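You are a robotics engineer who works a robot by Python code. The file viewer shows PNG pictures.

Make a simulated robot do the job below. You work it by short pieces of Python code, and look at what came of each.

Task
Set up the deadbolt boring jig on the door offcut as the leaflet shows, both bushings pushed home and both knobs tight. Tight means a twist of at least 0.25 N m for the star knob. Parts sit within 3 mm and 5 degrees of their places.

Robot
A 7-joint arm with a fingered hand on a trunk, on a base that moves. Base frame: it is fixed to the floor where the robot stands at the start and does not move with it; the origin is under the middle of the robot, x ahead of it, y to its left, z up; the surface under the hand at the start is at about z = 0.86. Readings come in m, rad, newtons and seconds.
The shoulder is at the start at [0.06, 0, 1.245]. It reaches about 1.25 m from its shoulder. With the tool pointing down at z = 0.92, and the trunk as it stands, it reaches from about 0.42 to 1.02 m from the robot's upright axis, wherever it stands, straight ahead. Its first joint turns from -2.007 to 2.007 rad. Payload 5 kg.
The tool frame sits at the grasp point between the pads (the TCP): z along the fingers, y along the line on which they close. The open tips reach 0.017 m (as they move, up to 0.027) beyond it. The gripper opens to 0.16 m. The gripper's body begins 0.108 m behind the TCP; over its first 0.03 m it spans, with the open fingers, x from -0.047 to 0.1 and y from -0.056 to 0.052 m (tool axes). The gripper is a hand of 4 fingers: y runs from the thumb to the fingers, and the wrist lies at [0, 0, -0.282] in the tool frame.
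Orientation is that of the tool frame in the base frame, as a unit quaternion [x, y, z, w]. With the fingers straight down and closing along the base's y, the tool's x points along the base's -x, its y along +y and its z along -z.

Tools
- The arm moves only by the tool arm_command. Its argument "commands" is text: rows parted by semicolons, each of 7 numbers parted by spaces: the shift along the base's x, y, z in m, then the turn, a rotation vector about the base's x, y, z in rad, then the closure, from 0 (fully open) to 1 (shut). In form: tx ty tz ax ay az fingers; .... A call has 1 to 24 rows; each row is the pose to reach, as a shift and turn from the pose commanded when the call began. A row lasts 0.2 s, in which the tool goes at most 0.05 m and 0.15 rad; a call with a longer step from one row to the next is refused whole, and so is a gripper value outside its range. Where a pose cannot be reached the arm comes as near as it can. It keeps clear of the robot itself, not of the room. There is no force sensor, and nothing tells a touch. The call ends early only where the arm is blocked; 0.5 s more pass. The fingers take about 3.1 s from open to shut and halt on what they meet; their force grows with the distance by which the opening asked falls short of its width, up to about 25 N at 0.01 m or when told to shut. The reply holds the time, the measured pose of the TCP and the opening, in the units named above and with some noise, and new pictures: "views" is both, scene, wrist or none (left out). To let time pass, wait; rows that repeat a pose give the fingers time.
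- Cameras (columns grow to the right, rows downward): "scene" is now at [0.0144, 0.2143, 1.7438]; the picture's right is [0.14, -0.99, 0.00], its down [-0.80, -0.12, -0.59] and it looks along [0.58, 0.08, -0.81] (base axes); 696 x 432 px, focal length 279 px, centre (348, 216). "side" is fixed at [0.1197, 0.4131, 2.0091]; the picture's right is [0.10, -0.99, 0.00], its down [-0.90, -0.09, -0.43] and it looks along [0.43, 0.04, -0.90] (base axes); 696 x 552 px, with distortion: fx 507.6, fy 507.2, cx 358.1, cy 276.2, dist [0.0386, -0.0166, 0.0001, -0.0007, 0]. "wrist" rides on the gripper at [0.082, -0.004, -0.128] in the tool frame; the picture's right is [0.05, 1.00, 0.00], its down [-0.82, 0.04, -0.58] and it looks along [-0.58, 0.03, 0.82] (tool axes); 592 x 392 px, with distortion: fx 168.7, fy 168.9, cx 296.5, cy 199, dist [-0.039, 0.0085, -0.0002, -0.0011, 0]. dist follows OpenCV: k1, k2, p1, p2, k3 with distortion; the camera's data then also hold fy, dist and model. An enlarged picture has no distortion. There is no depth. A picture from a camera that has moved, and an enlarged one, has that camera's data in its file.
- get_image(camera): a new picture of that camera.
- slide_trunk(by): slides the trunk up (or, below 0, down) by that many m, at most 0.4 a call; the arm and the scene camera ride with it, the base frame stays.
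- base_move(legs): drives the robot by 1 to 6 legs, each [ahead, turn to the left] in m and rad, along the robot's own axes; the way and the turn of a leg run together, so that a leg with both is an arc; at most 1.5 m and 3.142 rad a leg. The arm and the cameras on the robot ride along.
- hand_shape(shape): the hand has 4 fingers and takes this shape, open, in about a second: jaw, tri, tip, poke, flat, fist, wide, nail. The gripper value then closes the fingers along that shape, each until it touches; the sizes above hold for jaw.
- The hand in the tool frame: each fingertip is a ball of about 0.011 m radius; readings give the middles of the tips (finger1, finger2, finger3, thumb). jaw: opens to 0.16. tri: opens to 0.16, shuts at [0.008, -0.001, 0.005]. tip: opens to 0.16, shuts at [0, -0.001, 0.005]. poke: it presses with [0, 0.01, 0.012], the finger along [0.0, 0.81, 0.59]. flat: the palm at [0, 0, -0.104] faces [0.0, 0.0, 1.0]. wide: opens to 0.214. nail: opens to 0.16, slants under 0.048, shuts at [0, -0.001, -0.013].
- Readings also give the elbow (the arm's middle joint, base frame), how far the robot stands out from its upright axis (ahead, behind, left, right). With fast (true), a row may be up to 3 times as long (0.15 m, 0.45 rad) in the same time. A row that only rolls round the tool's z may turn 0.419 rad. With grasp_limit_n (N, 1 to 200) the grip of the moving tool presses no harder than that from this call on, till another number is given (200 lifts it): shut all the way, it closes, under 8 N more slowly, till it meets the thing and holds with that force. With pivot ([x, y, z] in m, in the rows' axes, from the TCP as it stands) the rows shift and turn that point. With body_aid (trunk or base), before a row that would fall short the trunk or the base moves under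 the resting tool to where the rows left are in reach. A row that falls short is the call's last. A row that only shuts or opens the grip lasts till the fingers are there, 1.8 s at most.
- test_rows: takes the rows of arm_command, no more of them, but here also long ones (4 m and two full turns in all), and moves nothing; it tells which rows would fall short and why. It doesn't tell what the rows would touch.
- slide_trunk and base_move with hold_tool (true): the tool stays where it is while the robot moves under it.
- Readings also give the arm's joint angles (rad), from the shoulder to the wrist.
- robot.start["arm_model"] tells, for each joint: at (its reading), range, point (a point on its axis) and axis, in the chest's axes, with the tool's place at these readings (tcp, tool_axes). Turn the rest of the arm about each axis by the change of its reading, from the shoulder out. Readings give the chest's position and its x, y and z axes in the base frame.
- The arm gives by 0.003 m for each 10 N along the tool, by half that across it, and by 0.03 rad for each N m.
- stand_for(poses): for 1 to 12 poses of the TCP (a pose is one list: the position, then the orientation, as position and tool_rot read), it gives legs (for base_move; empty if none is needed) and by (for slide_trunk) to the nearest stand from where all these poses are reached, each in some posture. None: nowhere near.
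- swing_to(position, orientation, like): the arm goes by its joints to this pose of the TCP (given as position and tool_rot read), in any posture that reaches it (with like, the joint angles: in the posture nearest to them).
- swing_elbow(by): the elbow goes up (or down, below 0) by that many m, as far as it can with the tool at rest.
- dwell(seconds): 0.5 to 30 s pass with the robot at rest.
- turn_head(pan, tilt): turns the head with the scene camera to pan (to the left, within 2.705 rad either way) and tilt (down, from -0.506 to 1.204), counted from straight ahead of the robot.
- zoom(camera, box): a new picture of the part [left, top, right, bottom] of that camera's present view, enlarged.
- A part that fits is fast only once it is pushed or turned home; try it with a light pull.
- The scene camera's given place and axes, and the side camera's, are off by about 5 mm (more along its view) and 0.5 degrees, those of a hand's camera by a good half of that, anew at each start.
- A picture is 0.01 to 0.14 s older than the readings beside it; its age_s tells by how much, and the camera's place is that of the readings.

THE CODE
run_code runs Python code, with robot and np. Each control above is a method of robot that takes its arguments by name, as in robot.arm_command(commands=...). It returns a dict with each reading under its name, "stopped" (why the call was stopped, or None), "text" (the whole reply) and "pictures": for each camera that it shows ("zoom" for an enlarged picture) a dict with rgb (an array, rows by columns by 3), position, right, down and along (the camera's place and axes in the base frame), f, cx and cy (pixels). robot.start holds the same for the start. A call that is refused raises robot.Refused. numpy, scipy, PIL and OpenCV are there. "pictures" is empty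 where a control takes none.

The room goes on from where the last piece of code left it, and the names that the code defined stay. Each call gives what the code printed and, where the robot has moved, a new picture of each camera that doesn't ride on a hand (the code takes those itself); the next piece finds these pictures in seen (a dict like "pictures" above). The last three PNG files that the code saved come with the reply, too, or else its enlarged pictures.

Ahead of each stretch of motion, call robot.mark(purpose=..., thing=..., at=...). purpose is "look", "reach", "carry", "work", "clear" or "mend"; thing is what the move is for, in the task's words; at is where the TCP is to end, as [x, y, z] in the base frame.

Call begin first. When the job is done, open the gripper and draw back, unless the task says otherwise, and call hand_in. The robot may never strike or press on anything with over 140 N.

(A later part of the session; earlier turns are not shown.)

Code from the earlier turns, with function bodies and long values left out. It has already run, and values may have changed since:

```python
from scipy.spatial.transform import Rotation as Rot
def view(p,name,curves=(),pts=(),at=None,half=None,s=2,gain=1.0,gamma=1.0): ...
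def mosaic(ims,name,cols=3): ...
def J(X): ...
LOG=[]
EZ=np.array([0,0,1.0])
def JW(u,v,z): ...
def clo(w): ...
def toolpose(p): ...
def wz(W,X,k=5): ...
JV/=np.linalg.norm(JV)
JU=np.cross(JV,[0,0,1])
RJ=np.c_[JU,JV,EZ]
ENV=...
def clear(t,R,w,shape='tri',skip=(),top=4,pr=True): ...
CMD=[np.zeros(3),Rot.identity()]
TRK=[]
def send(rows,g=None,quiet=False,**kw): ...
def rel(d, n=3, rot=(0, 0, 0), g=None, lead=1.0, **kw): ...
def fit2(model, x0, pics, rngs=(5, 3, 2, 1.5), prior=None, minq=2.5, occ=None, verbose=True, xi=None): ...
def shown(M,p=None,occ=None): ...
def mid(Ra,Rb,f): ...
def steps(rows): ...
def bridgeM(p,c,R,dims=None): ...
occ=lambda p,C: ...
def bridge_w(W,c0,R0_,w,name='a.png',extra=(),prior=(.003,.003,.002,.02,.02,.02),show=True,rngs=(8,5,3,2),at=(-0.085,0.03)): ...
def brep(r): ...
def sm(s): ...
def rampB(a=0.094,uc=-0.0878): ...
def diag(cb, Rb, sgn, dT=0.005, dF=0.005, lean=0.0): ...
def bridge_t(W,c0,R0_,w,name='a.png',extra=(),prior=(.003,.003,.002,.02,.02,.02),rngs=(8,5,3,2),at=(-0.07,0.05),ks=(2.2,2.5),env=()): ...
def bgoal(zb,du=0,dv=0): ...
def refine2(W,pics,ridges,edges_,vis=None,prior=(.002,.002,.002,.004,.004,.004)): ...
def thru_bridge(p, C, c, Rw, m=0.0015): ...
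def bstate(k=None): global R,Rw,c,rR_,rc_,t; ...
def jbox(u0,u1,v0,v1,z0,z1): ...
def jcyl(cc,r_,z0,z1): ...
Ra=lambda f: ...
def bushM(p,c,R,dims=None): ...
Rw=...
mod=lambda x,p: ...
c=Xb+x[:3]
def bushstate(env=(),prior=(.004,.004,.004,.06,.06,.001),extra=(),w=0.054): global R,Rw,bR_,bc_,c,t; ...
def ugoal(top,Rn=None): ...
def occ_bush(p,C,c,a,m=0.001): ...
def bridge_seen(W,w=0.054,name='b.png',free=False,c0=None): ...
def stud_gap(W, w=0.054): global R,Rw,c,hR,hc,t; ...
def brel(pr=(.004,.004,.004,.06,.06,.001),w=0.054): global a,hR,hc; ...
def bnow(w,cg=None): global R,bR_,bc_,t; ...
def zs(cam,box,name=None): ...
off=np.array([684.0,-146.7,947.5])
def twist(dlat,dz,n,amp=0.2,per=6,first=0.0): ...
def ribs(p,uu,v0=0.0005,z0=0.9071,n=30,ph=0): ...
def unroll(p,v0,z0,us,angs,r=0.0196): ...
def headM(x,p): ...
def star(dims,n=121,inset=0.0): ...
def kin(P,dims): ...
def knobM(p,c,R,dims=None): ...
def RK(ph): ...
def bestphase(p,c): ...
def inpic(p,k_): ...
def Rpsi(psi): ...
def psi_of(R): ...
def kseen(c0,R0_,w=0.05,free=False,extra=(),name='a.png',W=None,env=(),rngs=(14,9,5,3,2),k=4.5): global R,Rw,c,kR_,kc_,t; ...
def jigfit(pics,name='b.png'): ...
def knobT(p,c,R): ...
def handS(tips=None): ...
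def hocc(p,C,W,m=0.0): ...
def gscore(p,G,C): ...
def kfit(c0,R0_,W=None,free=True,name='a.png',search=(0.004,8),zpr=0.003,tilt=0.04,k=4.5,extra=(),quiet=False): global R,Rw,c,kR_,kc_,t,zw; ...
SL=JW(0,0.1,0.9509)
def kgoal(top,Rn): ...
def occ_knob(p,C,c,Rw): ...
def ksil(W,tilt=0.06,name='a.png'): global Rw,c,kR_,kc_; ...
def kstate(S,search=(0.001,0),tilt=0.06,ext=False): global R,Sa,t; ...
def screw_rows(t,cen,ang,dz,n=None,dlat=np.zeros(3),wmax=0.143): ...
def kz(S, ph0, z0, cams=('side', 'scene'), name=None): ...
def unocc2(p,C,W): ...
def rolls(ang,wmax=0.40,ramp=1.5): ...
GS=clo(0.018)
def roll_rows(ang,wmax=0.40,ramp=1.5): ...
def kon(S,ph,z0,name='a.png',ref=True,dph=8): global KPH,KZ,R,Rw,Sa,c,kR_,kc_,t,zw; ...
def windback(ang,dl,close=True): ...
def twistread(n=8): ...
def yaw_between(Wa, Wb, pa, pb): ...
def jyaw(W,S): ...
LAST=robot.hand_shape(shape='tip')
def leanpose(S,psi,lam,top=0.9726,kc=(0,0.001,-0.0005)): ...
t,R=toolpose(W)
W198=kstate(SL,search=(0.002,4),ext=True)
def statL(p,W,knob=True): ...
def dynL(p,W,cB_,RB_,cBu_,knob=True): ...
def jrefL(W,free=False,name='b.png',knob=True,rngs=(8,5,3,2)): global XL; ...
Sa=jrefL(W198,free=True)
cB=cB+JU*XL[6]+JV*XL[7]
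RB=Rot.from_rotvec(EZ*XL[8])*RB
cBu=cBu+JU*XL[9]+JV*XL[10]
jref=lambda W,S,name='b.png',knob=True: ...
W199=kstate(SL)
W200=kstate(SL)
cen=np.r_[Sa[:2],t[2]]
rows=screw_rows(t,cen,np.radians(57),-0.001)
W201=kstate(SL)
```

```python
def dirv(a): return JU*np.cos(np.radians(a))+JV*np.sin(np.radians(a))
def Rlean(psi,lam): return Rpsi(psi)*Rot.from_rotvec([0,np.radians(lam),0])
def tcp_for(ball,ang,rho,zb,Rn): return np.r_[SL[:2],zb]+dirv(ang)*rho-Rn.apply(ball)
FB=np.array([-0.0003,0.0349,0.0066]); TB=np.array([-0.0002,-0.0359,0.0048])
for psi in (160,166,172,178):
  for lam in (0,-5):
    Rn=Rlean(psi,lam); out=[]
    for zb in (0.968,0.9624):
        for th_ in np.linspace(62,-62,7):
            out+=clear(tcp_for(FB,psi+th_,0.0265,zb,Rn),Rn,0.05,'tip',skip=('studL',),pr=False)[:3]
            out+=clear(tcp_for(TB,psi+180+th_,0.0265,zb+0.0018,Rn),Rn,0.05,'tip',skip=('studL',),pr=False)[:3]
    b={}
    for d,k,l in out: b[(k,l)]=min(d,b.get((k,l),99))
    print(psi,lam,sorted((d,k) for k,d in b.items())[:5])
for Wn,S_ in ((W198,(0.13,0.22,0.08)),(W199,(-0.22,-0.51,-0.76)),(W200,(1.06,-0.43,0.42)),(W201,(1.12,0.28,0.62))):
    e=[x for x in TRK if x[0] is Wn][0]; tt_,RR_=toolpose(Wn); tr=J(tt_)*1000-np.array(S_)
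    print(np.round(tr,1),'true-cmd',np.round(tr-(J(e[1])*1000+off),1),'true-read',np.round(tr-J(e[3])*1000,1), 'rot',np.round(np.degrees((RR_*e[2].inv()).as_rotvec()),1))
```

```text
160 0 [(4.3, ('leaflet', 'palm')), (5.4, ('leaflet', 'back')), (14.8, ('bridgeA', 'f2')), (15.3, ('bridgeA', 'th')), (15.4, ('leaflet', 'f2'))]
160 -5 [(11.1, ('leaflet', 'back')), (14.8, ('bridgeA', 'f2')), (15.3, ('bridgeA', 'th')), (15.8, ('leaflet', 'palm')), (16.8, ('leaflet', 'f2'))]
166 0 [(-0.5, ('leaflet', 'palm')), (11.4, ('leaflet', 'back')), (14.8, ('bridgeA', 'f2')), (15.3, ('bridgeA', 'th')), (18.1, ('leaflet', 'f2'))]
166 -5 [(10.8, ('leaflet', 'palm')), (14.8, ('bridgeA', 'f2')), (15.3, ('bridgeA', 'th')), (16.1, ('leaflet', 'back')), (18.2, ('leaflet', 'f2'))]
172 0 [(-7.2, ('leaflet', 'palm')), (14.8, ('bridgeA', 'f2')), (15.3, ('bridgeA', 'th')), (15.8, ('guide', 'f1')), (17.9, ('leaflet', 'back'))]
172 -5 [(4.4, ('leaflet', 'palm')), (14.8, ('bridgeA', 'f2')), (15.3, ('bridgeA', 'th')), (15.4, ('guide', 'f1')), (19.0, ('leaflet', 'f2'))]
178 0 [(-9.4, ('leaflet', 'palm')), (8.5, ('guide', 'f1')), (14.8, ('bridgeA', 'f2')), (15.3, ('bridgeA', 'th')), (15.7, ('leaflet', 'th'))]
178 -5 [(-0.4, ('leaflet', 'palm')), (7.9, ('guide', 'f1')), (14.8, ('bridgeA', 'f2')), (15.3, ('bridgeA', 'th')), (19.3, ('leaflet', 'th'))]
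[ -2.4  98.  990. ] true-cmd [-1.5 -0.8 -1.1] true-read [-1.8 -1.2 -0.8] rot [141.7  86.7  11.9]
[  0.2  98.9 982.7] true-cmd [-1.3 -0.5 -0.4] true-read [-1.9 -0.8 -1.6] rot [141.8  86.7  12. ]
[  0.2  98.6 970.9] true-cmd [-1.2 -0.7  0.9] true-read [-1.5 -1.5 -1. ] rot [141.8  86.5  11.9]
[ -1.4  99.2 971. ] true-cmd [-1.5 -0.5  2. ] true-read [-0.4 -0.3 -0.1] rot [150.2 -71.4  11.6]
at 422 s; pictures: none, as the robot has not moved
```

```python
DC=np.array([-1.35,-0.6,-0.6])
def cmd_true(): return JW(*((J(CMD[0])*1000+off+DC)/1000))
PS=164.0; Rn=Rlean(PS,-10); out=[]
for zb in (0.968,0.9624):
    for th_ in np.linspace(62,-62,7):
        out+=clear(tcp_for(FB,PS+th_,0.0265,zb,Rn),Rn,0.05,'tip',skip=('studL',),pr=False)[:4]
        out+=clear(tcp_for(TB,PS+180+th_,0.0265,zb+0.0018,Rn),Rn,0.05,'tip',skip=('studL',),pr=False)[:4]
b={}
for d,k,l in out: b[(k,l)]=min(d,b.get((k,l),99))
print(sorted((d,k) for k,d in b.items())[:5])
p0=cmd_true(); rows=[np.zeros(6)]; N=6
ENV['knobL']=lambda P:np.maximum(np.hypot(*(np.atleast_2d(P)-SL)[:,:2].T)-0.0197,np.maximum(np.atleast_2d(P)[:,2]-0.973,0.961-np.atleast_2d(P)[:,2]))
for s in rolls(1.0,0.21,1.2):
    Ri=mid(R,Rn,s); Ti=tcp_for(FB,128.8+(202.1-128.8)*s,0.035,0.9662+0.0012*s,Ri); rows.append(np.r_[Ti-p0,(Ri*R.inv()).as_rotvec()])
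    print(np.round(J(Ti),4),clear(Ti,Ri,0.05,'tip',skip=('studL',),pr=False)[:3])
print(len(rows),steps(rows)); assert steps(rows)[1]<0.15
r=send(rows,clo(0.05))
W202=kon(SL,22.1,0.973)
print('true tool',np.round(J(t-(Sa-SL)),4),'cmd',np.round(J(cmd_true()),4))
```

```text
[(14.7, ('bridgeA', 'f2')), (15.3, ('bridgeA', 'th')), (17.5, ('leaflet', 'f2')), (20.5, ('leaflet', 'back')), (24.7, ('leaflet', 'palm'))]
[-0.0026  0.0977  0.9726] [(4.7, 'knobL', 'f2'), (5.7, 'knobL', 'th'), (19.0, 'bridgeA', 'th')]
[-0.0049  0.0934  0.9729] [(4.8, 'knobL', 'f2'), (6.9, 'knobL', 'th'), (19.4, 'bridgeA', 'th')]
[-0.0056  0.0883  0.9732] [(4.8, 'knobL', 'f2'), (9.2, 'knobL', 'th'), (20.1, 'bridgeA', 'th')]
[-0.0043  0.0828  0.9735] [(4.8, 'knobL', 'f2'), (12.5, 'knobL', 'th'), (21.2, 'bridgeA', 'th')]
[-0.0012  0.0777  0.9737] [(4.8, 'knobL', 'f2'), (16.4, 'knobL', 'th'), (22.8, 'bridgeA', 'f2')]
[0.0007 0.0758 0.9738] [(4.8, 'knobL', 'f2'), (18.2, 'knobL', 'th'), (22.4, 'bridgeA', 'f2')]
7 (np.float64(0.005980900010159934), 0.12789865940938192)
{'t': 425.1, 'stopped': None, 'position': [0.6337, 0.58, 0.9748], 'tool_rot': [-0.682, 0.726, 0.057, 0.063], 'opening': 0.0515, 'joint angles': [-0.41, 0.949, 0.557, 1.44, -0.487, 0.757, -2.007]}
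tips [[0.0303, 0.1252, -0.0149], [0.0005, 0.0363, 0.0053], [-0.0299, 0.1226, -0.0129], [-0.0002, -0.0382, 0.0036]] chest [0.0018, 0.0005, 1.2435]
jig seen off by [ 0.73 -0.75  0.69] [ 0.11 -0.02  0.1 ] bridge [-0.14  0.  ] 0.0 bush [-0.19  0.03]
top - stud [-0.02  0.21 21.43] top z 0.9723
lobe 22.0 psi 164.3 psi-valley 34.3 in tool [-23.4   7.1   5.9]
true tool [0.0003 0.0752 0.9743] cmd [0.0007 0.0758 0.9738]
at 425 s; pictures: scene, side, a.png
```

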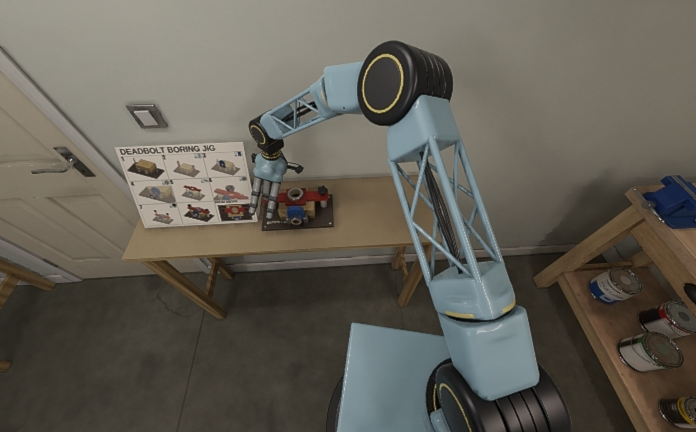

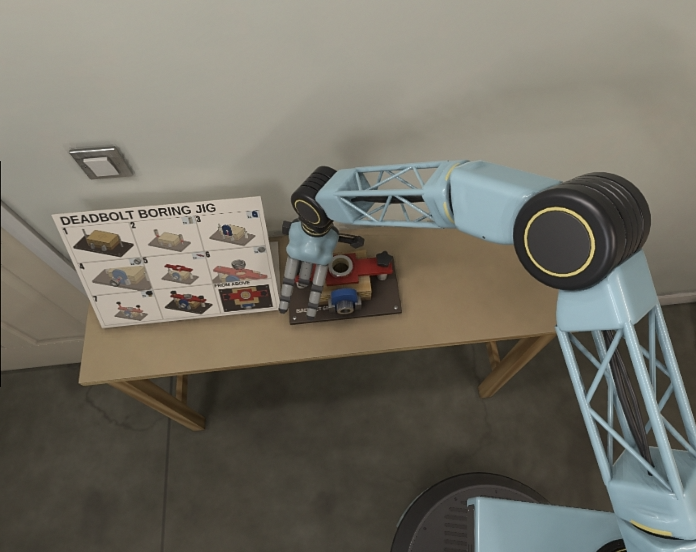

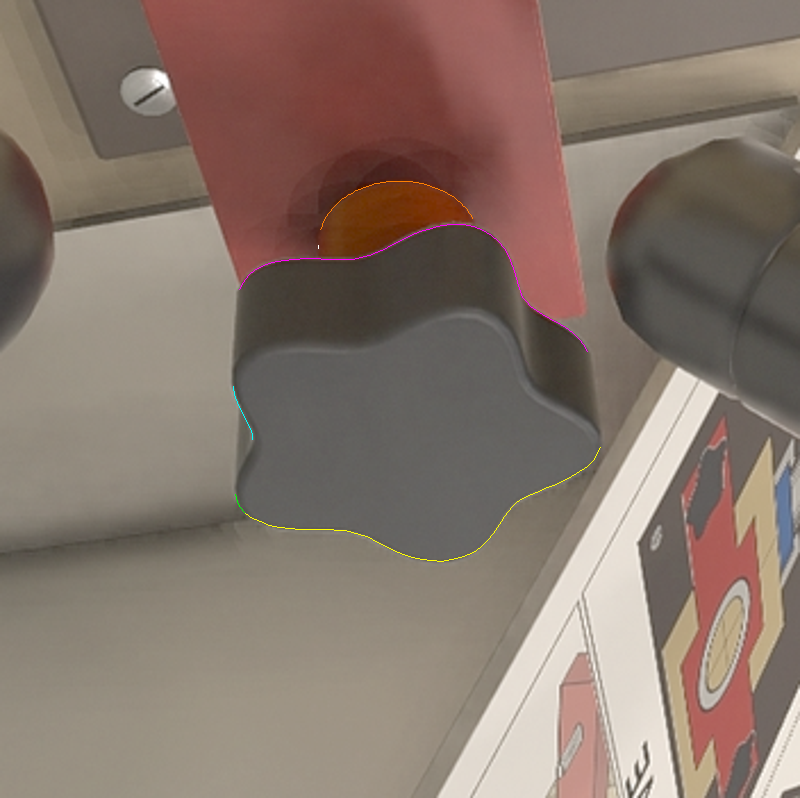

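```python
FB=np.array([0.0,0.0358,0.0058]); TB=np.array([-0.0002,-0.0376,0.0042]); DC=np.array([-1.45,-0.75,-0.4])
def swipes(n,first,top,th_first=60,rho=0.0276,th0=60,dz=0.00036):
    # alternating finger (0) / thumb (1) swipes round the left stud, clockwise; ends between two swipes
    P=[]; k=first
    for i in range(n):
        ball,base=((FB,PS),(TB,PS+180))[k]; a0=th_first if i==0 else th0
        for j,th_ in enumerate(np.linspace(a0,-th0,5)):
            T=tcp_for(ball,base+th_,rho,0,Rn); T[2]=top+0.0003-dz*(i+j/4); P.append(T)
        k=1-k; ball2,base2=((FB,PS),(TB,PS+180))[k]; T2=tcp_for(ball2,base2+th0,rho,0,Rn); T2[2]=T[2]
        P.append((T+T2)/2+dirv(base-90)*0.0015)
    p0=cmd_true(); return [np.r_[T-p0,0,0,0] for T in P],P
rows,P=swipes(4,0,0.9723,th_first=38)
print(steps(rows),min(clear(T,Rn,0.052,'tip',skip=('studL','knobL'),pr=False)[0] for T in P))
r=send(rows)
W203=kon(SL,22.0-(92+3*108),0.971,dph=36)
print('true tool',np.round(J(t-(Sa-SL)),4),'cmd',np.round(J(cmd_true()),4),'expected lobe',(22.0-(92+3*108))%72)
```

```text
(np.float64(0.022951752624004153), 0.0) (16.6, 'leaflet', 'f2')
{'t': 430.9, 'stopped': None, 'position': [0.6264, 0.575, 0.9726], 'tool_rot': [-0.681, 0.727, 0.057, 0.063], 'opening': 0.0493, 'joint angles': [-0.412, 0.939, 0.548, 1.471, -0.483, 0.735, -1.998]}
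tips [[0.0303, 0.1252, -0.0149], [0.0003, 0.0355, 0.0066], [-0.0299, 0.1226, -0.0129], [-0.0002, -0.0382, 0.0036]] chest [0.0009, 0.0007, 1.2449]
jig seen off by [0.69 0.54 0.42] [ 0.09 -0.06  0.04] bridge [-0.08  0.02] 0.02 bush [-0.21  0.02]
top - stud [ 0.09  0.2  21.02] top z 0.9719
lobe 33.4 psi 164.1 psi-valley 22.7 in tool [-28.5  -0.9   4.2]
true tool [-0.0086  0.0727  0.9712] cmd [-0.0081  0.0749  0.9712] expected lobe 38.0
at 431 s; pictures: scene, side, a.png
```

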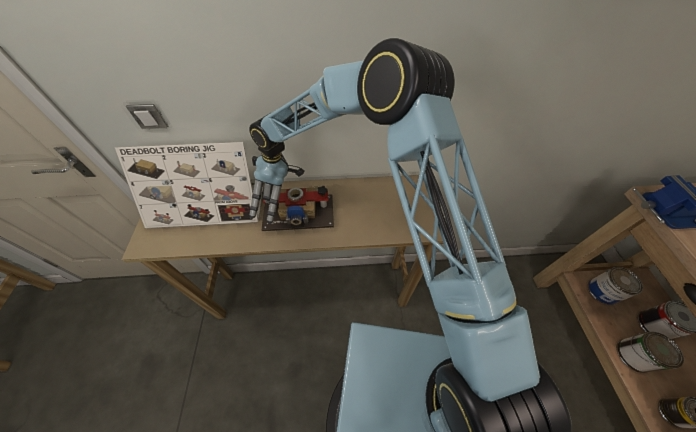

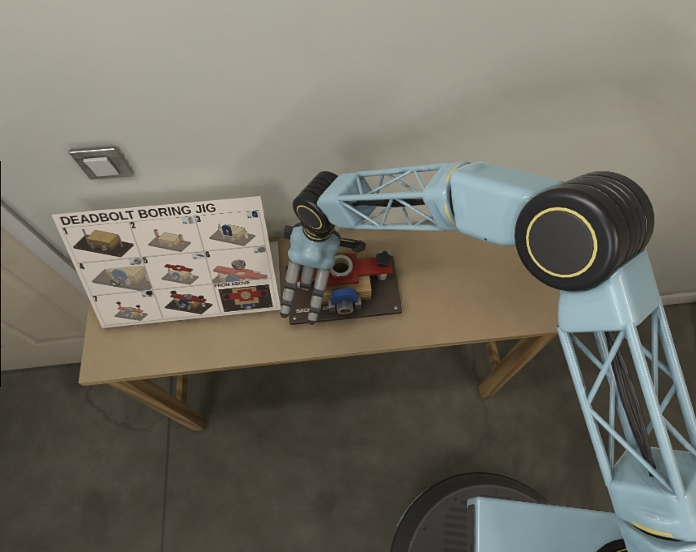

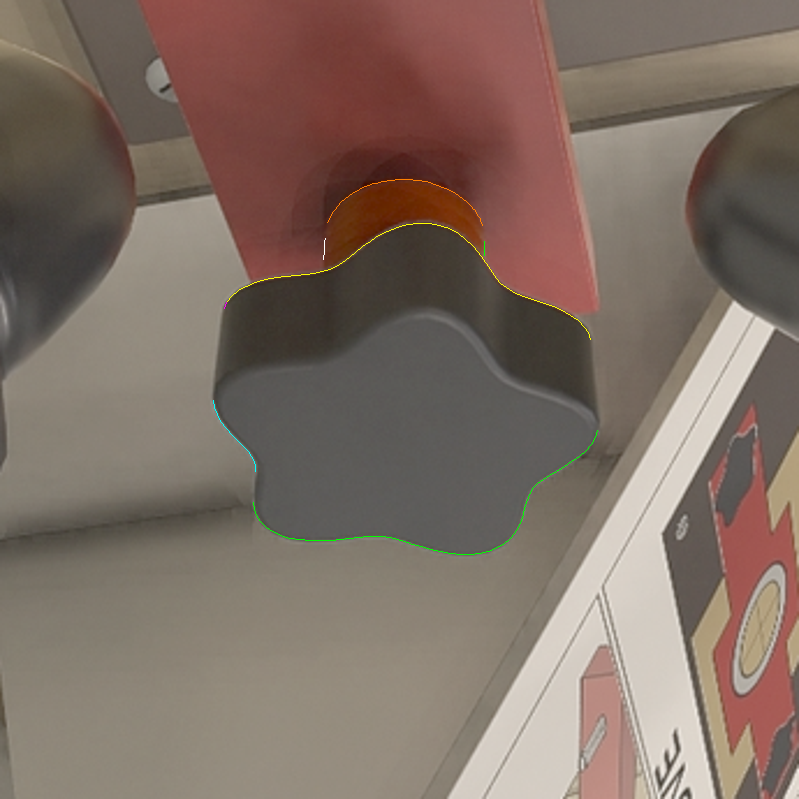

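```python
ZS={}
def kheight(W,ph,z0,pics=None,name=None,Sa0=None,verbose=True):
    global c,Rw
    if pics is None:
        if id(W) not in ZS: ZS[id(W)]=[wz(W,SL-EZ*0.03,2.6),wz(W,(SL+cBu)/2-EZ*0.01,2.4),wz(W,SL+EZ*0.005,4.5)]
        pics=ZS[id(W)]
    Sa0=SL if Sa0 is None else Sa0; c=np.r_[SL[:2],z0]; Rw=RK(ph); ST={}
    for p in pics:
        b_,u_=dynL(p,W,cB,RB,cBu); s_=statL(p,W)[2:]
        K=[(C,mk&hocc(p,C+(Sa0-SL),W,0.001)) for C,mk in knobM(p,c,Rw)]
        ST[id(p)]=(s_+b_+u_,K)
    def mod(x,p):
        s_,K=ST[id(p)]; Q=Rot.from_rotvec(x[3:6]); T=lambda C:Sa0+x[:3]+Q.apply(C-SL); Qk=Rot.from_rotvec(EZ*x[7])
        return [(T(C),m) for C,m in s_]+[(T(c+EZ*x[6]+Qk.apply(C-c)),m) for C,m in K]
    raw=pics[0] is W
    x=fit2(mod,np.zeros(8),pics,rngs=(2.5,2,1.5) if raw else (8,5,3,2),prior=[.002]*3+[.004]*3+[.003,.2],verbose=False,minq=1.5)
    z=z0+x[6]; p_=(ph+np.degrees(x[7]))%72
    if verbose: print('top z %.5f lobe %.1f'%(z,p_),'jig',np.round((Sa0-SL+x[:3])@RJ*1000,2),np.round(np.degrees(x[3:6]@RJ),2))
    if name: mosaic([view(p,None,shown(mod(x,p)),s=920/p['rgb'].shape[1],gamma=0.7) for p in pics[::2]],name,2)
    return z,p_,Sa0+x[:3]
kheight(W202,22,0.9723,pics=[W202],Sa0=SL+JU*0.0007-JV*0.00075+EZ*0.0007)
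kheight(W203,33.4,0.9719,pics=[W203],Sa0=SL+JU*0.0007+JV*0.0005+EZ*0.0004)
kheight(W201,22.1,0.9729,pics=[W201],Sa0=SL+JU*0.0011+JV*0.0003+EZ*0.0006)
kheight(W200,6,0.9729,pics=[W200],Sa0=SL+JU*0.0011-JV*0.0004+EZ*0.0004)
kheight(W203,33.4,0.9719,Sa0=SL+JU*0.0007+JV*0.0005+EZ*0.0004,name='a.png')
```

```text
top z 0.97298 lobe 22.7 jig [ 1.07 -0.63 -0.38] [-0.    0.04 -0.01]
top z 0.97227 lobe 33.3 jig [ 1.17  0.59 -0.5 ] [-0.06 -0.05 -0.16]
top z 0.97264 lobe 22.5 jig [1.02 0.02 0.25] [ 0.07  0.08 -0.13]
top z 0.97293 lobe 6.5 jig [ 1.44 -0.44 -0.21] [ 0.06 -0.07 -0.17]
top z 0.97231 lobe 33.4 jig [0.76 0.66 0.17] [ 0.1  -0.07 -0.06]
at 431 s; pictures: a.png
```

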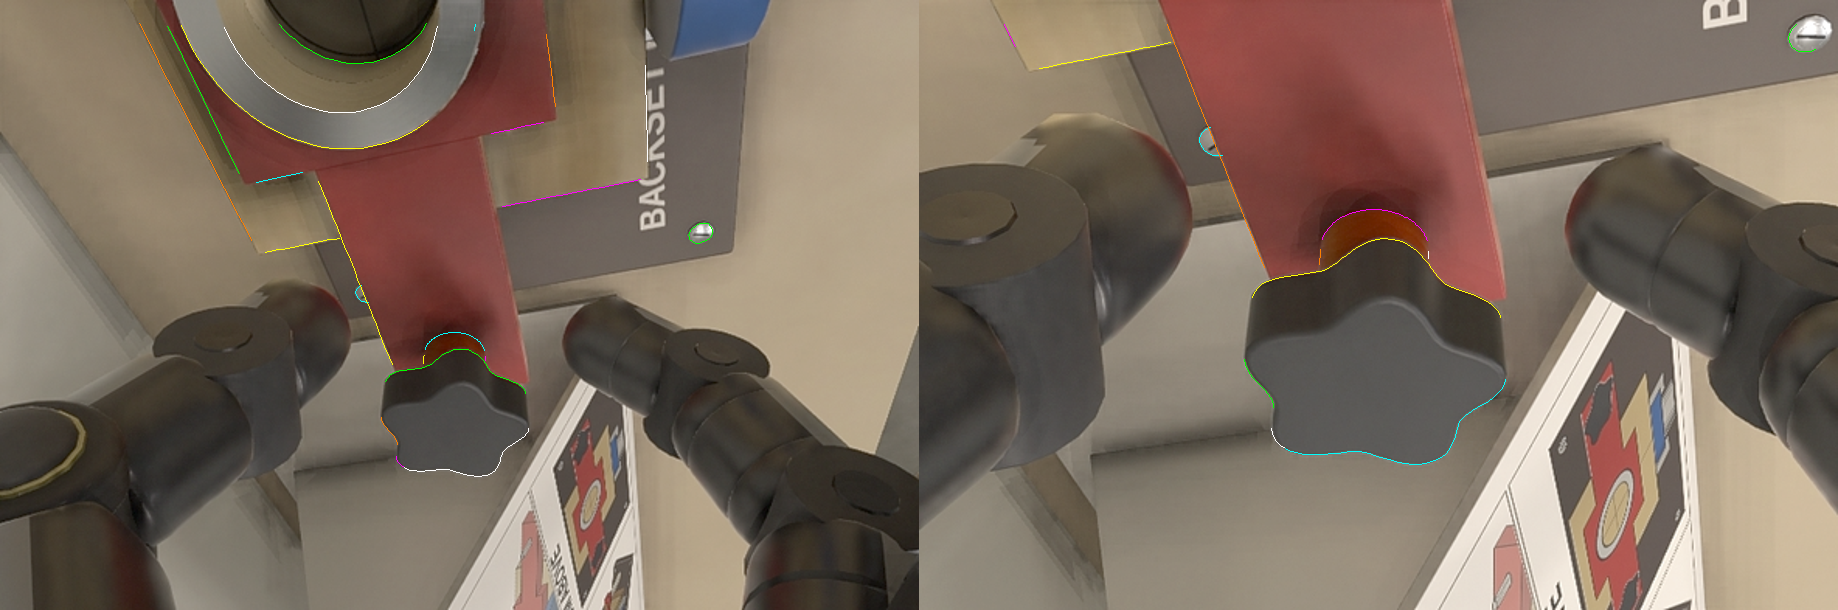

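```python
rows,P=swipes(4,0,0.9722,th_first=54,rho=0.0251,th0=60)
print(steps(rows),min(clear(T,Rn,0.052,'tip',skip=('studL','knobL'),pr=False)[0] for T in P))
r=send(rows)
W204=kon(SL,33.4,0.971,dph=36)
print('true tool',np.round(J(t-(Sa-SL)),4),'cmd',np.round(J(cmd_true()),4))
_=kheight(W204,KPH,KZ,Sa0=Sa); _=kheight(W204,KPH,KZ,Sa0=Sa,pics=[W204])
```

```text
(np.float64(0.02419907949723458), 0.0) (17.4, 'bridgeA', 'f2')
{'t': 436.4, 'stopped': None, 'position': [0.627, 0.5823, 0.974], 'tool_rot': [-0.681, 0.727, 0.057, 0.063], 'opening': 0.0495, 'joint angles': [-0.412, 0.949, 0.56, 1.45, -0.496, 0.75, -1.99]}
tips [[0.0303, 0.1252, -0.0149], [0.0003, 0.0362, 0.0057], [-0.0299, 0.1226, -0.0129], [0.0, -0.0367, 0.0041]] chest [0.0009, 0.0008, 1.2449]
jig seen off by [ 1.62 -0.16  1.22] [ 0.19 -0.04  0.02] bridge [-0.01  0.03] 0.06 bush [-0.14  0.04]
top - stud [ 0.12  0.22 19.6 ] top z 0.9705
lobe 65.6 psi 164.2 psi-valley -9.4 in tool [-21.3   0.8   6.1]
true tool [-0.0052  0.0788  0.9729] cmd [-0.0075  0.077   0.9711]
top z 0.97091 lobe 65.4 jig [ 1.68 -0.04  0.98] [ 0.17 -0.05 -0.04]
top z 0.97094 lobe 64.2 jig [ 1.89 -0.08  0.23] [-0.01 -0.03 -0.05]
at 436 s; pictures: scene, side, a.png
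```

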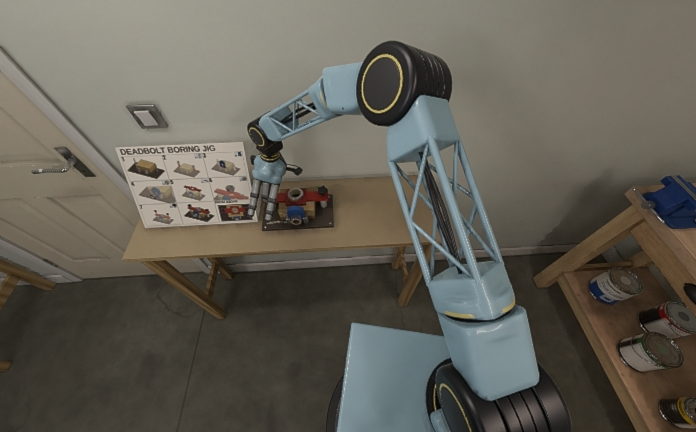

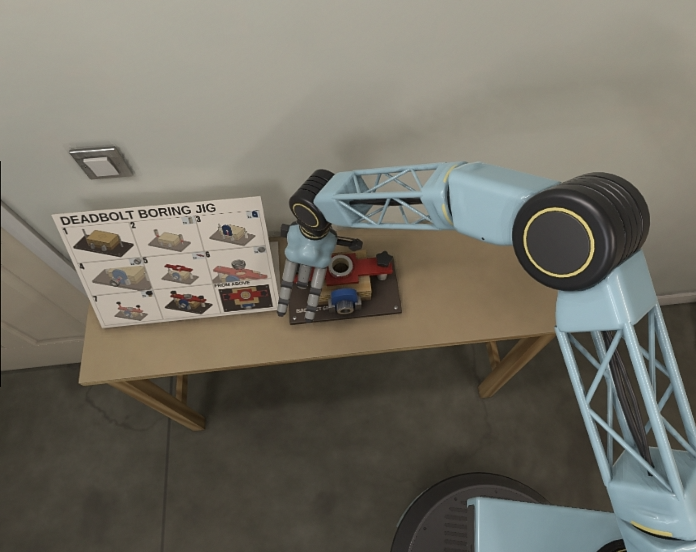

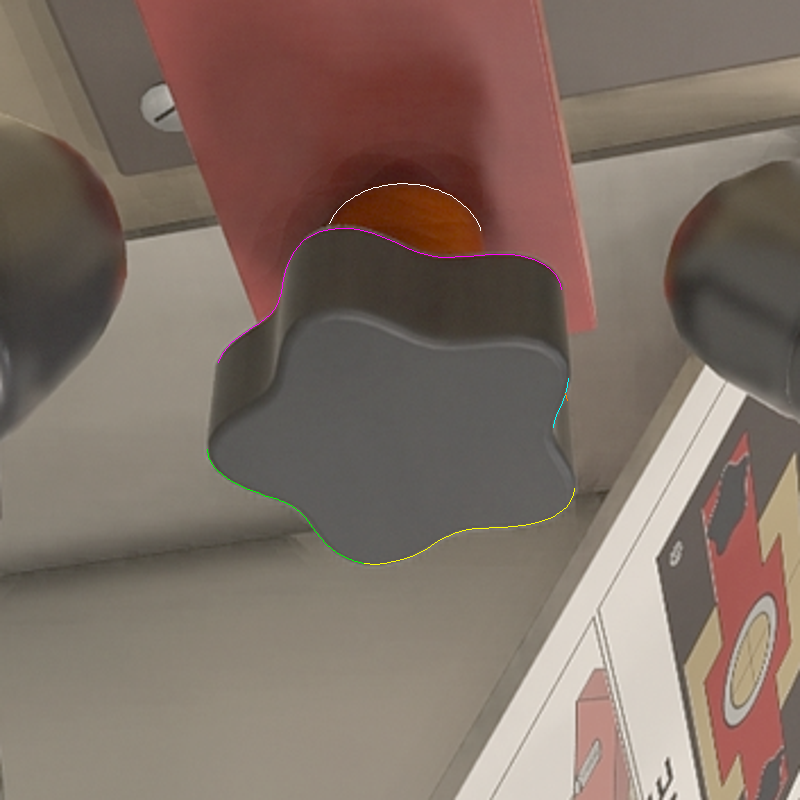

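```python
rows,P=swipes(4,0,0.9709,th_first=60,rho=0.0251,th0=60); r=send(rows,quiet=True); assert not r['stopped']
W205=kon(SL,65.5,0.9695,dph=36,name=None); z5,ph5,_=kheight(W205,KPH,KZ,Sa0=Sa)
print('true tool',np.round(J(t-(Sa-SL)),4),'cmd',np.round(J(cmd_true()),4))
if 0.9688<z5<0.9705:
    rows,P=swipes(4,0,z5,th_first=60,rho=0.0251,th0=60); r=send(rows)
    W206=kon(SL,ph5,z5-0.0014,dph=36); z6,ph6,_=kheight(W206,KPH,KZ,Sa0=Sa)
    print('true tool',np.round(J(t-(Sa-SL)),4),'cmd',np.round(J(cmd_true()),4))
```

```text
jig seen off by [1.01 0.5  0.11] [ 0.2  -0.06  0.02] bridge [-0.03  0.04] 0.05 bush [-0.18  0.06]
top - stud [ 0.15  0.23 18.08] top z 0.9690
lobe 65.0 psi 164.2 psi-valley -8.9 in tool [-22.3  -1.    6.9]
top z 0.96937 lobe 64.8 jig [ 1.08  0.63 -0.15] [ 0.17 -0.08 -0.07]
true tool [-0.0072  0.0782  0.972 ] cmd [-0.0075  0.077   0.9698]
{'t': 447.3, 'stopped': None, 'position': [0.6235, 0.582, 0.9695], 'tool_rot': [-0.681, 0.727, 0.057, 0.063], 'opening': 0.0496, 'joint angles': [-0.419, 0.948, 0.55, 1.459, -0.489, 0.738, -1.991]}
tips [[0.0303, 0.1252, -0.0149], [0.0005, 0.0348, 0.0064], [-0.0299, 0.1226, -0.0129], [0.0, -0.0367, 0.0041]] chest [0.0006, 0.0009, 1.2454]
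jig seen off by [0.42 0.61 1.55] [ 0.12 -0.04  0.02] bridge [0.01 0.05] 0.0 bush [-0.1   0.07]
top - stud [ 0.15  0.27 16.8 ] top z 0.9677
lobe 63.1 psi 164.2 psi-valley -6.9 in tool [-22.9  -2.3   4.2]
top z 0.96801 lobe 63.0 jig [0.48 0.71 1.39] [ 0.07 -0.05 -0.05]
true tool [-0.0084  0.0785  0.968 ] cmd [-0.0075  0.077   0.9682]
at 447 s; pictures: scene, side, a.png
```

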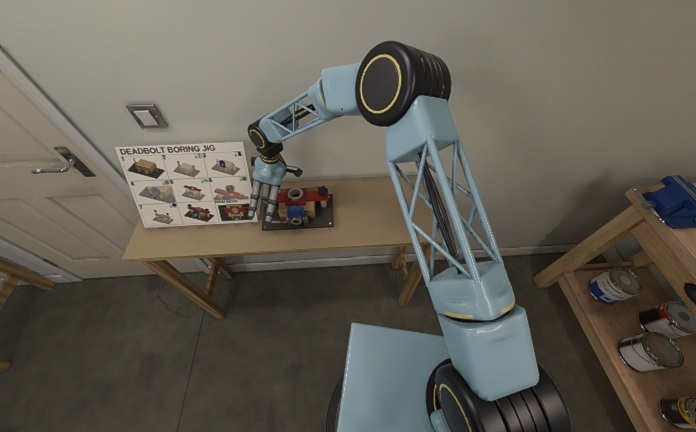

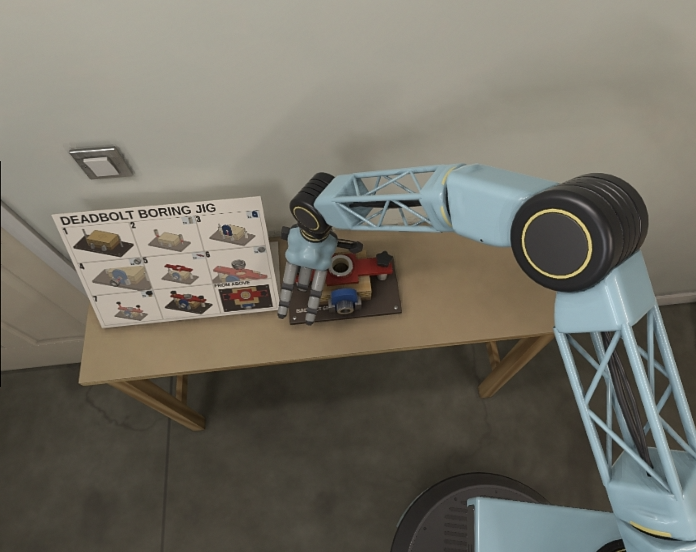

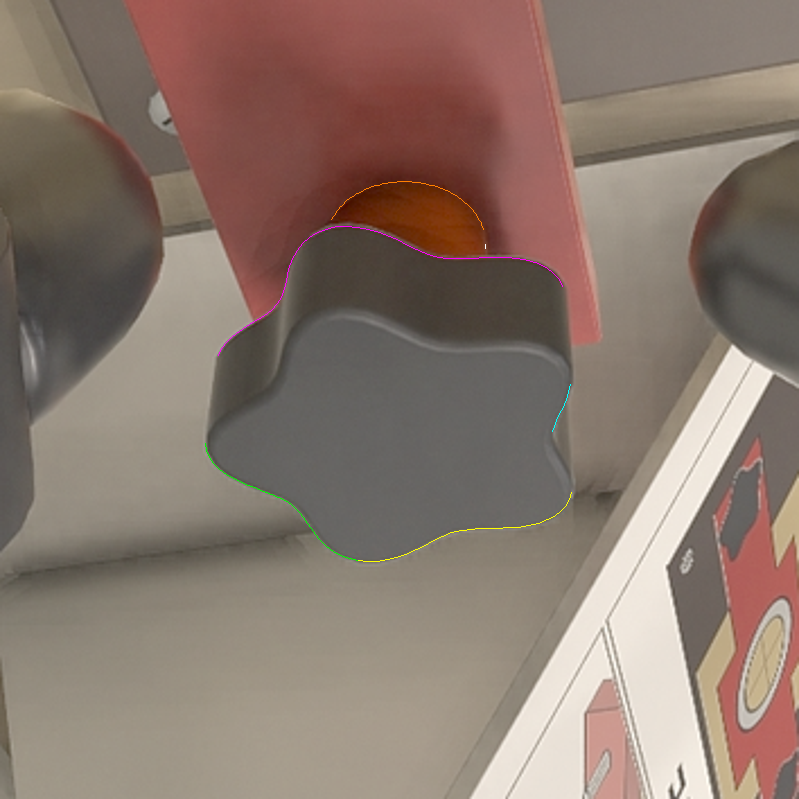

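```python
rows,P=swipes(1,0,0.9680,th_first=60,rho=0.0251,th0=60); r=send(rows)
W207=kon(SL,63-136,0.9675,dph=36); z7,ph7,_=kheight(W207,KPH,KZ,Sa0=Sa)
print('true tool',np.round(J(t-(Sa-SL)),4),'cmd',np.round(J(cmd_true()),4))
```

```text
{'t': 449.1, 'stopped': None, 'position': [0.6283, 0.6272, 0.9691], 'tool_rot': [-0.681, 0.727, 0.058, 0.064], 'opening': 0.049, 'joint angles': [-0.482, 1.004, 0.55, 1.333, -0.49, 0.801, -1.977]}
tips [[0.0303, 0.1252, -0.0149], [0.0005, 0.0348, 0.0064], [-0.0299, 0.1226, -0.0129], [0.0, -0.0377, 0.0035]] chest [0.0003, 0.0008, 1.2454]
jig seen off by [ 0.43 -0.03  1.01] [ 0.06 -0.24  0.08] bridge [0.06 0.04] -0.09 bush [0.1 0. ]
top - stud [ 0.16 -0.04 17.11] top z 0.9680
lobe 56.4 psi 164.2 psi-valley -0.2 in tool [22.  -0.5 -3.3]
top z 0.96798 lobe 56.3 jig [ 0.61 -0.04  1.02] [ 0.07 -0.11  0.06]
true tool [0.0057 0.1214 0.9685] cmd [0.0053 0.1217 0.9679]
at 449 s; pictures: scene, side, a.png
```

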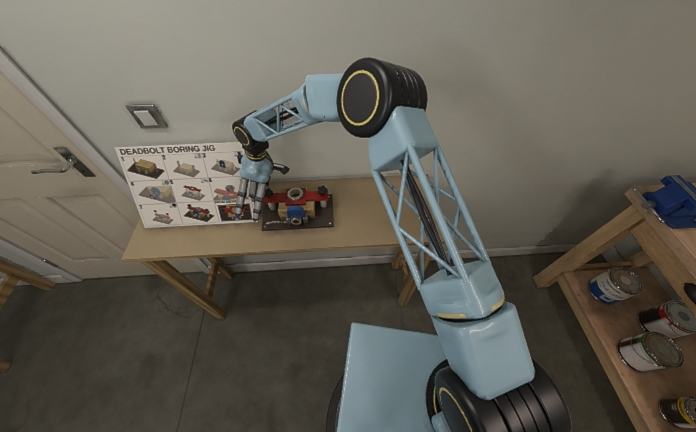

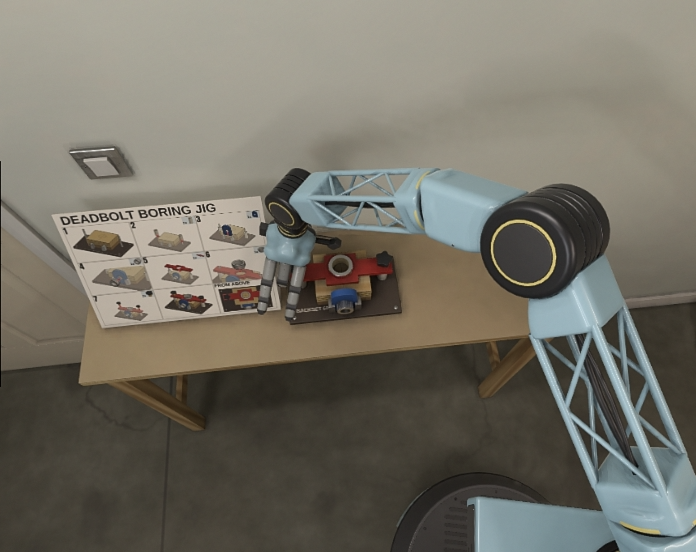

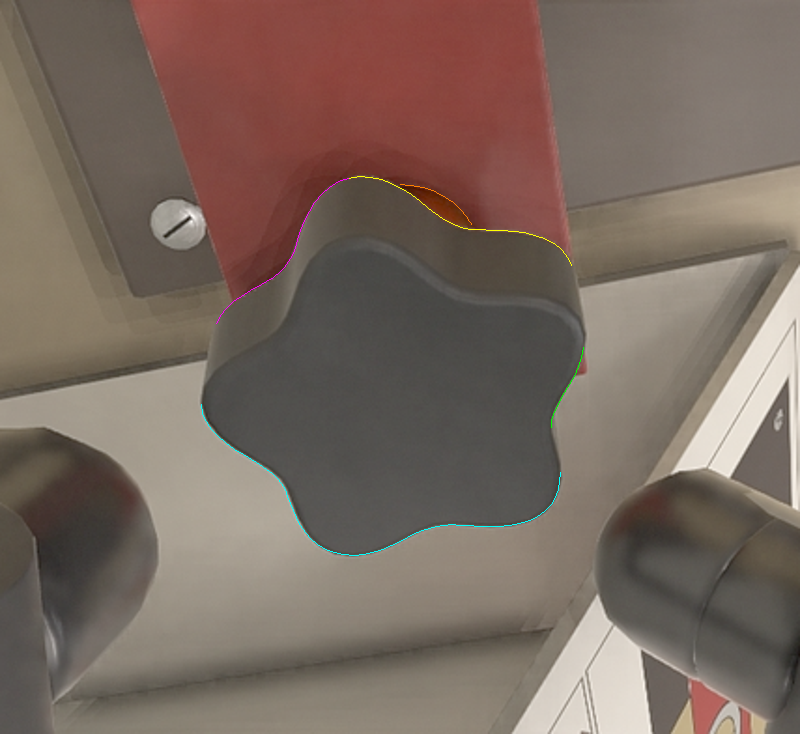

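```python
R00=None
seen_=set()
for p,c0,c1,rd in TRK[-22:]:
    tt_,RR_=toolpose(p); Rc0=c1.inv()*RR_
    if R00 is None: R00=Rc0
    print(np.round(J(c0)*1000+off,1),np.round(J(rd)*1000,1),'cmd psi %.1f'%(psi_of(c1*R00)%360),'seen psi %.1f'%(psi_of(RR_)%360))
for r_ in LOG[-22:-13]: print(r_['t'],r_['opening'],r_['joint angles'],r_['tool_rot'],r_['fingertips'][1],r_['fingertips'][3])
for psi in (164,150,135,128):
    Rg=Rpsi(psi); tg=np.r_[SL[:2],0.9672]-Rg.apply([0,0.0008,0]); print(psi,clear(tg,Rg,0.033,'tip',skip=('studL','knobL'),pr=False)[:3],clear(tg,Rg,0.052,'tip',skip=('studL','knobL'),pr=False)[:2])
```

```text
[ -0.1 -99.1 968.8] [   1.7 -103.9  968.7] cmd psi 29.7 seen psi 29.7
[ -0.1 -99.1 968.8] [ -0.5 -98.4 968.5] cmd psi 29.7 seen psi 29.3
[ -1.4 -99.4 968.3] [ -0.3 -98.4 966.4] cmd psi 20.1 seen psi 19.9
[ -1.4 -99.4 968.3] [ -0.1 -93.8 966.4] cmd psi 2.1 seen psi 2.1
[ -13.3 -101.3  968.3] [ -5.5 -93.2 967.1] cmd psi 2.1 seen psi 2.2
[  -9.8 -101.2  968.3] [ -4.4 -91.5 967.2] cmd psi 351.1 seen psi 352.1
[ -4.3 -96.7 968.3] [ -3.7 -95.8 966.7] cmd psi 352.0 seen psi 351.7
[ -4.3 -96.7 968.3] [ -3.7 -95.8 966.7] cmd psi 352.0 seen psi 351.7
[ -4.3 -96.7 968.3] [ -3.7 -95.8 966.7] cmd psi 352.0 seen psi 351.7
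[  91.8 -232.5  927.8] [  92.2 -231.9  928.1] cmd psi 87.8 seen psi 87.6
[  95.7 -234.1  890.6] [  94.8 -235.   889.7] cmd psi 86.7 seen psi 86.5
[  95.7 -234.1  891.6] [  95.2 -234.1  890.3] cmd psi 86.7 seen psi 86.5
[ -0.8  98.7 991. ] [ -0.6  99.2 990.8] cmd psi 186.2 seen psi 185.6
[  1.5  99.4 983. ] [  2.   99.7 984.3] cmd psi 186.2 seen psi 185.6
[  1.4  99.2 970. ] [  1.7 100.1 971.9] cmd psi 186.2 seen psi 185.5
[  0.1  99.7 969. ] [ -1.   99.5 971.1] cmd psi 129.2 seen psi 128.8
[  2.1  76.4 974.4] [  1.7  75.6 974.8] cmd psi 164.4 seen psi 164.3
[ -6.7  75.7 971.6] [ -6.5  72.3 972.6] cmd psi 164.4 seen psi 164.1
[ -6.1  77.7 971.5] [ -4.4  79.3 974. ] cmd psi 164.4 seen psi 164.2
[ -6.1  77.7 970.2] [ -6.9  79.1 973.4] cmd psi 164.4 seen psi 164.2
[ -6.1  77.7 968.6] [ -7.8  79.8 969.5] cmd psi 164.4 seen psi 164.2
[  6.7 122.4 968.3] [  6.5 122.9 969.1] cmd psi 164.4 seen psi 164.2
391.5 0.0253 [-0.468, 0.812, 0.176, 1.597, -0.178, 0.752, -1.004] [-0.076, 0.997, 0.002, -0.004] [-0.0002, 0.028, 0.0077] [0.0, -0.0249, 0.0028]
393.4 0.0246 [-0.583, 0.803, 0.01, 1.595, -0.007, 0.742, -0.52] [0.226, 0.974, 0.001, 0.0] [-0.0005, 0.0286, 0.0081] [-0.0003, -0.0257, 0.0046]
394.9 0.0237 [-0.644, 0.805, -0.084, 1.597, 0.086, 0.742, -0.208] [0.408, 0.913, 0.0, 0.001] [0.0001, 0.0259, 0.0073] [-0.0001, -0.0252, 0.0039]
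396.3 0.0554 [-0.651, 0.805, -0.084, 1.595, 0.089, 0.742, -0.195] [0.412, 0.911, 0.0, 0.0] [-0.0004, 0.0382, 0.0066] [0.0, -0.0408, 0.0042]
400.6 0.032 [-0.677, 0.808, -0.122, 1.599, 0.129, 0.738, -0.061] [0.484, 0.875, 0.001, 0.002] [0.0002, 0.0251, 0.006] [0.0002, -0.0294, 0.0045]
402.1 0.0311 [-0.728, 0.813, -0.192, 1.597, 0.208, 0.742, 0.194] [0.613, 0.79, 0.005, 0.0] [0.0002, 0.0251, 0.006] [0.0, -0.0277, 0.0028]
403.5 0.0298 [-0.735, 0.798, -0.192, 1.628, 0.206, 0.714, 0.194] [0.613, 0.79, 0.009, 0.004] [0.0006, 0.029, 0.0072] [-0.0006, -0.023, 0.0016]
404.5 0.0294 [-0.764, 0.806, -0.234, 1.616, 0.25, 0.73, 0.342] [0.68, 0.733, 0.008, 0.004] [0.0006, 0.029, 0.0072] [0.0002, -0.0217, 0.0023]
406.6 0.0569 [-0.757, 0.815, -0.234, 1.604, 0.251, 0.747, 0.346] [0.683, 0.73, 0.002, 0.001] [-0.0001, 0.0392, 0.0067] [-0.0002, -0.0411, 0.0047]
164 [(13.5, 'bridgeA', 'f2'), (14.9, 'bridgeA', 'th'), (24.1, 'leaflet', 'palm')] [(16.9, 'bridgeA', 'f2'), (19.0, 'bridgeA', 'th')]
150 [(13.1, 'bridgeA', 'f2'), (14.1, 'bridgeA', 'th'), (23.0, 'leaflet', 'back')] [(15.3, 'bridgeA', 'f2'), (17.1, 'bridgeA', 'th')]
135 [(13.0, 'bridgeA', 'f2'), (13.5, 'bridgeA', 'th'), (19.1, 'leaflet', 'back')] [(14.1, 'bridgeA', 'f2'), (14.7, 'bridgeA', 'th')]
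128 [(11.5, 'leaflet', 'f3'), (13.0, 'bridgeA', 'f2'), (13.5, 'bridgeA', 'th')] [(11.5, 'leaflet', 'f3'), (13.8, 'bridgeA', 'th')]
at 449 s; pictures: none, as the robot has not moved
```

```python
Rg=Rpsi(165.0); tg=np.r_[SL[:2],0.9672]-Rg.apply([0,0.0005,0]); p0=cmd_true(); DCn=np.array([0.3,-0.2,0.4])
rows=[np.r_[(tg-p0)*s,(Rg*R.inv()).as_rotvec()*s] for s in (0.25,0.7,1.0,1.0)]
print(steps(rows),[clear(p0+r_[:3],Rot.from_rotvec(r_[3:])*R,0.05,'tip',skip=('studL',),pr=False)[:2] for r_ in rows])
robot.mark(purpose='work',thing='second star knob: tighten',at=[float(x) for x in tg])
r=send(rows,[clo(0.05)]*3+[GS])
W208=kon(SL,56.3,0.9678,dph=9); z8,ph8,Sa=kheight(W208,KPH,KZ,Sa0=Sa)
print('true tool',np.round(J(t-(Sa-SL)),4),'cmd',np.round(J(cmd_true()),4),'psi read',psi_of(Rot.from_quat(LAST['tool_rot'])),'cmd',psi_of(CMD[1]*R00))
```

```text
(np.float64(0.010043115590695898), 0.07703006316550401) [[(9.0, 'knobL', 'f2'), (9.0, 'knobL', 'th')], [(5.1, 'knobL', 'f2'), (6.4, 'knobL', 'th')], [(4.1, 'knobL', 'f2'), (6.1, 'knobL', 'th')], [(4.1, 'knobL', 'f2'), (6.1, 'knobL', 'th')]]
{'t': 451.3, 'stopped': None, 'position': [0.6283, 0.6076, 0.9691], 'tool_rot': [-0.688, 0.725, 0.002, 0.001], 'opening': 0.0319, 'joint angles': [-0.543, 1.026, 0.503, 1.246, -0.51, 0.991, -1.972]}
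tips [[0.0299, 0.1097, -0.0034], [-0.0006, 0.0268, 0.0056], [-0.0301, 0.1103, -0.0035], [0.0005, -0.0286, 0.0043]] chest [0.0007, 0.0011, 1.2453]
jig seen off by [ 1.57  1.2  -0.5 ] [ 0.12 -0.05  0.06] bridge [0.08 0.07] -0.06 bush [0.01 0.01]
top - stud [ 0.07 -0.08 17.41] top z 0.9683
lobe 56.4 psi 164.8 psi-valley 0.4 in tool [ 1.8  0.3 -0.2]
top z 0.96821 lobe 56.4 jig [ 1.7   1.22 -0.55] [ 0.13 -0.02  0.03]
true tool [0.0007 0.1016 0.9682] cmd [0.0005 0.0999 0.9672] psi read 164.72500582524037 cmd 165.23904770833627
at 451 s; pictures: scene, side, a.png
```

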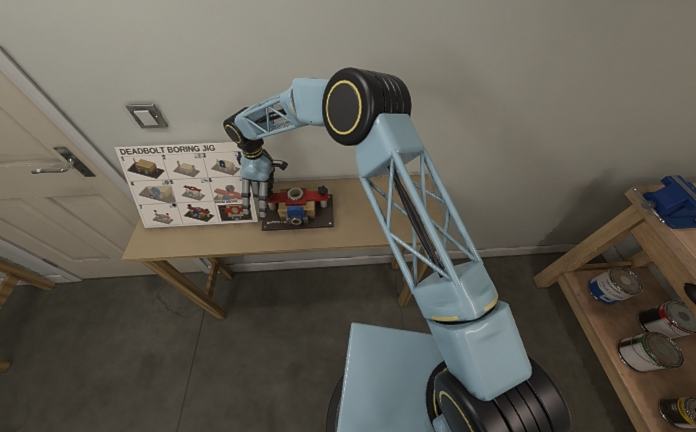

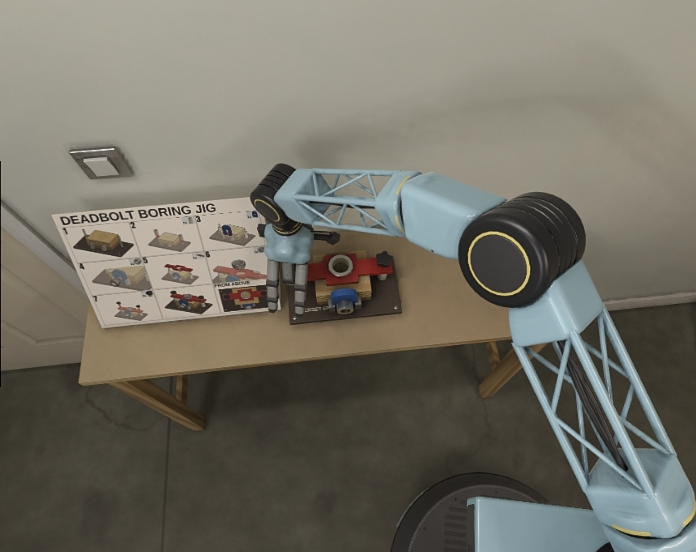

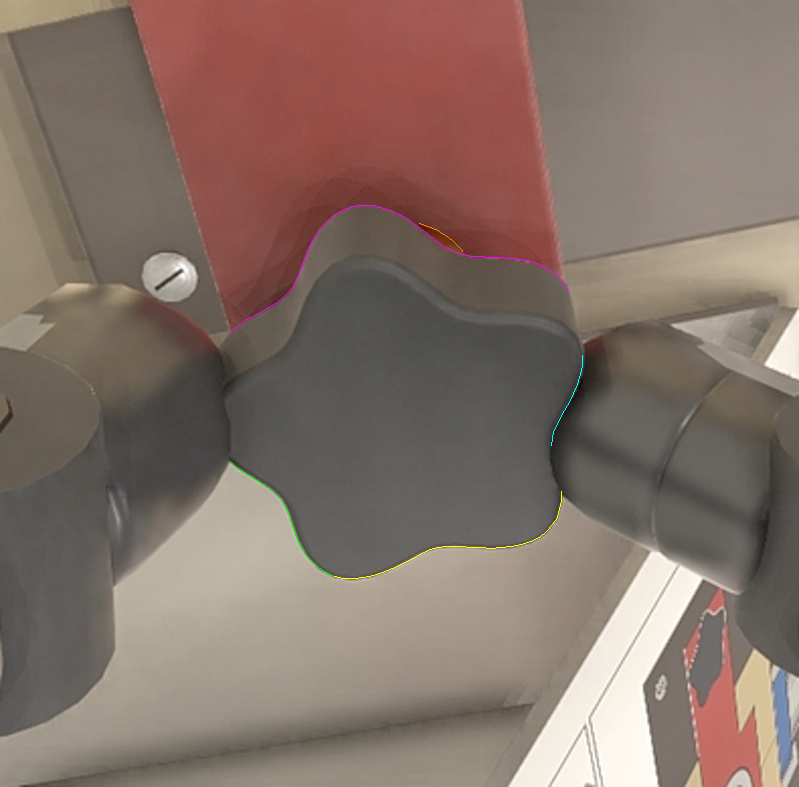

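```python
rows=[np.r_[0,0,0,-EZ*np.radians(a_)] for a_ in (4,10,16,20)]
r=send(rows)
W209=kon(SL,50,0.9680,dph=15); z9,ph9,Sa=kheight(W209,KPH,KZ,Sa0=Sa)
print('true tool',np.round(J(t-(Sa-SL)),4),'cmd',np.round(J(cmd_true()),4),'psi read',psi_of(Rot.from_quat(LAST['tool_rot'])),'cmd',psi_of(CMD[1]*R00))
```

```text
{'t': 452.8, 'stopped': None, 'position': [0.6291, 0.6055, 0.9694], 'tool_rot': [-0.553, 0.833, 0.001, -0.002], 'opening': 0.0319, 'joint angles': [-0.579, 1.012, 0.431, 1.243, -0.436, 0.981, -1.665]}
tips [[0.03, 0.0951, 0.004], [-0.0006, 0.0268, 0.0056], [-0.0302, 0.0943, 0.0039], [0.0005, -0.0286, 0.0043]] chest [0.0005, 0.001, 1.2454]
jig seen off by [-0.38 -0.15  0.42] [ 0.12 -0.05  0.09] bridge [0.17 0.04] -0.15 bush [0.16 0.02]
top - stud [ 0.05 -0.01 17.48] top z 0.9684
lobe 36.9 psi 144.9 psi-valley -0.0 in tool [ 1.7  0.5 -0.3]
top z 0.96818 lobe 36.9 jig [-0.26 -0.12  0.54] [ 0.12 -0.01  0.09]
true tool [0.0013 0.1011 0.968 ] cmd [0.0005 0.0999 0.9672] psi read 144.88214467802936 cmd 145.23904770833627
at 453 s; pictures: scene, side, a.png
```

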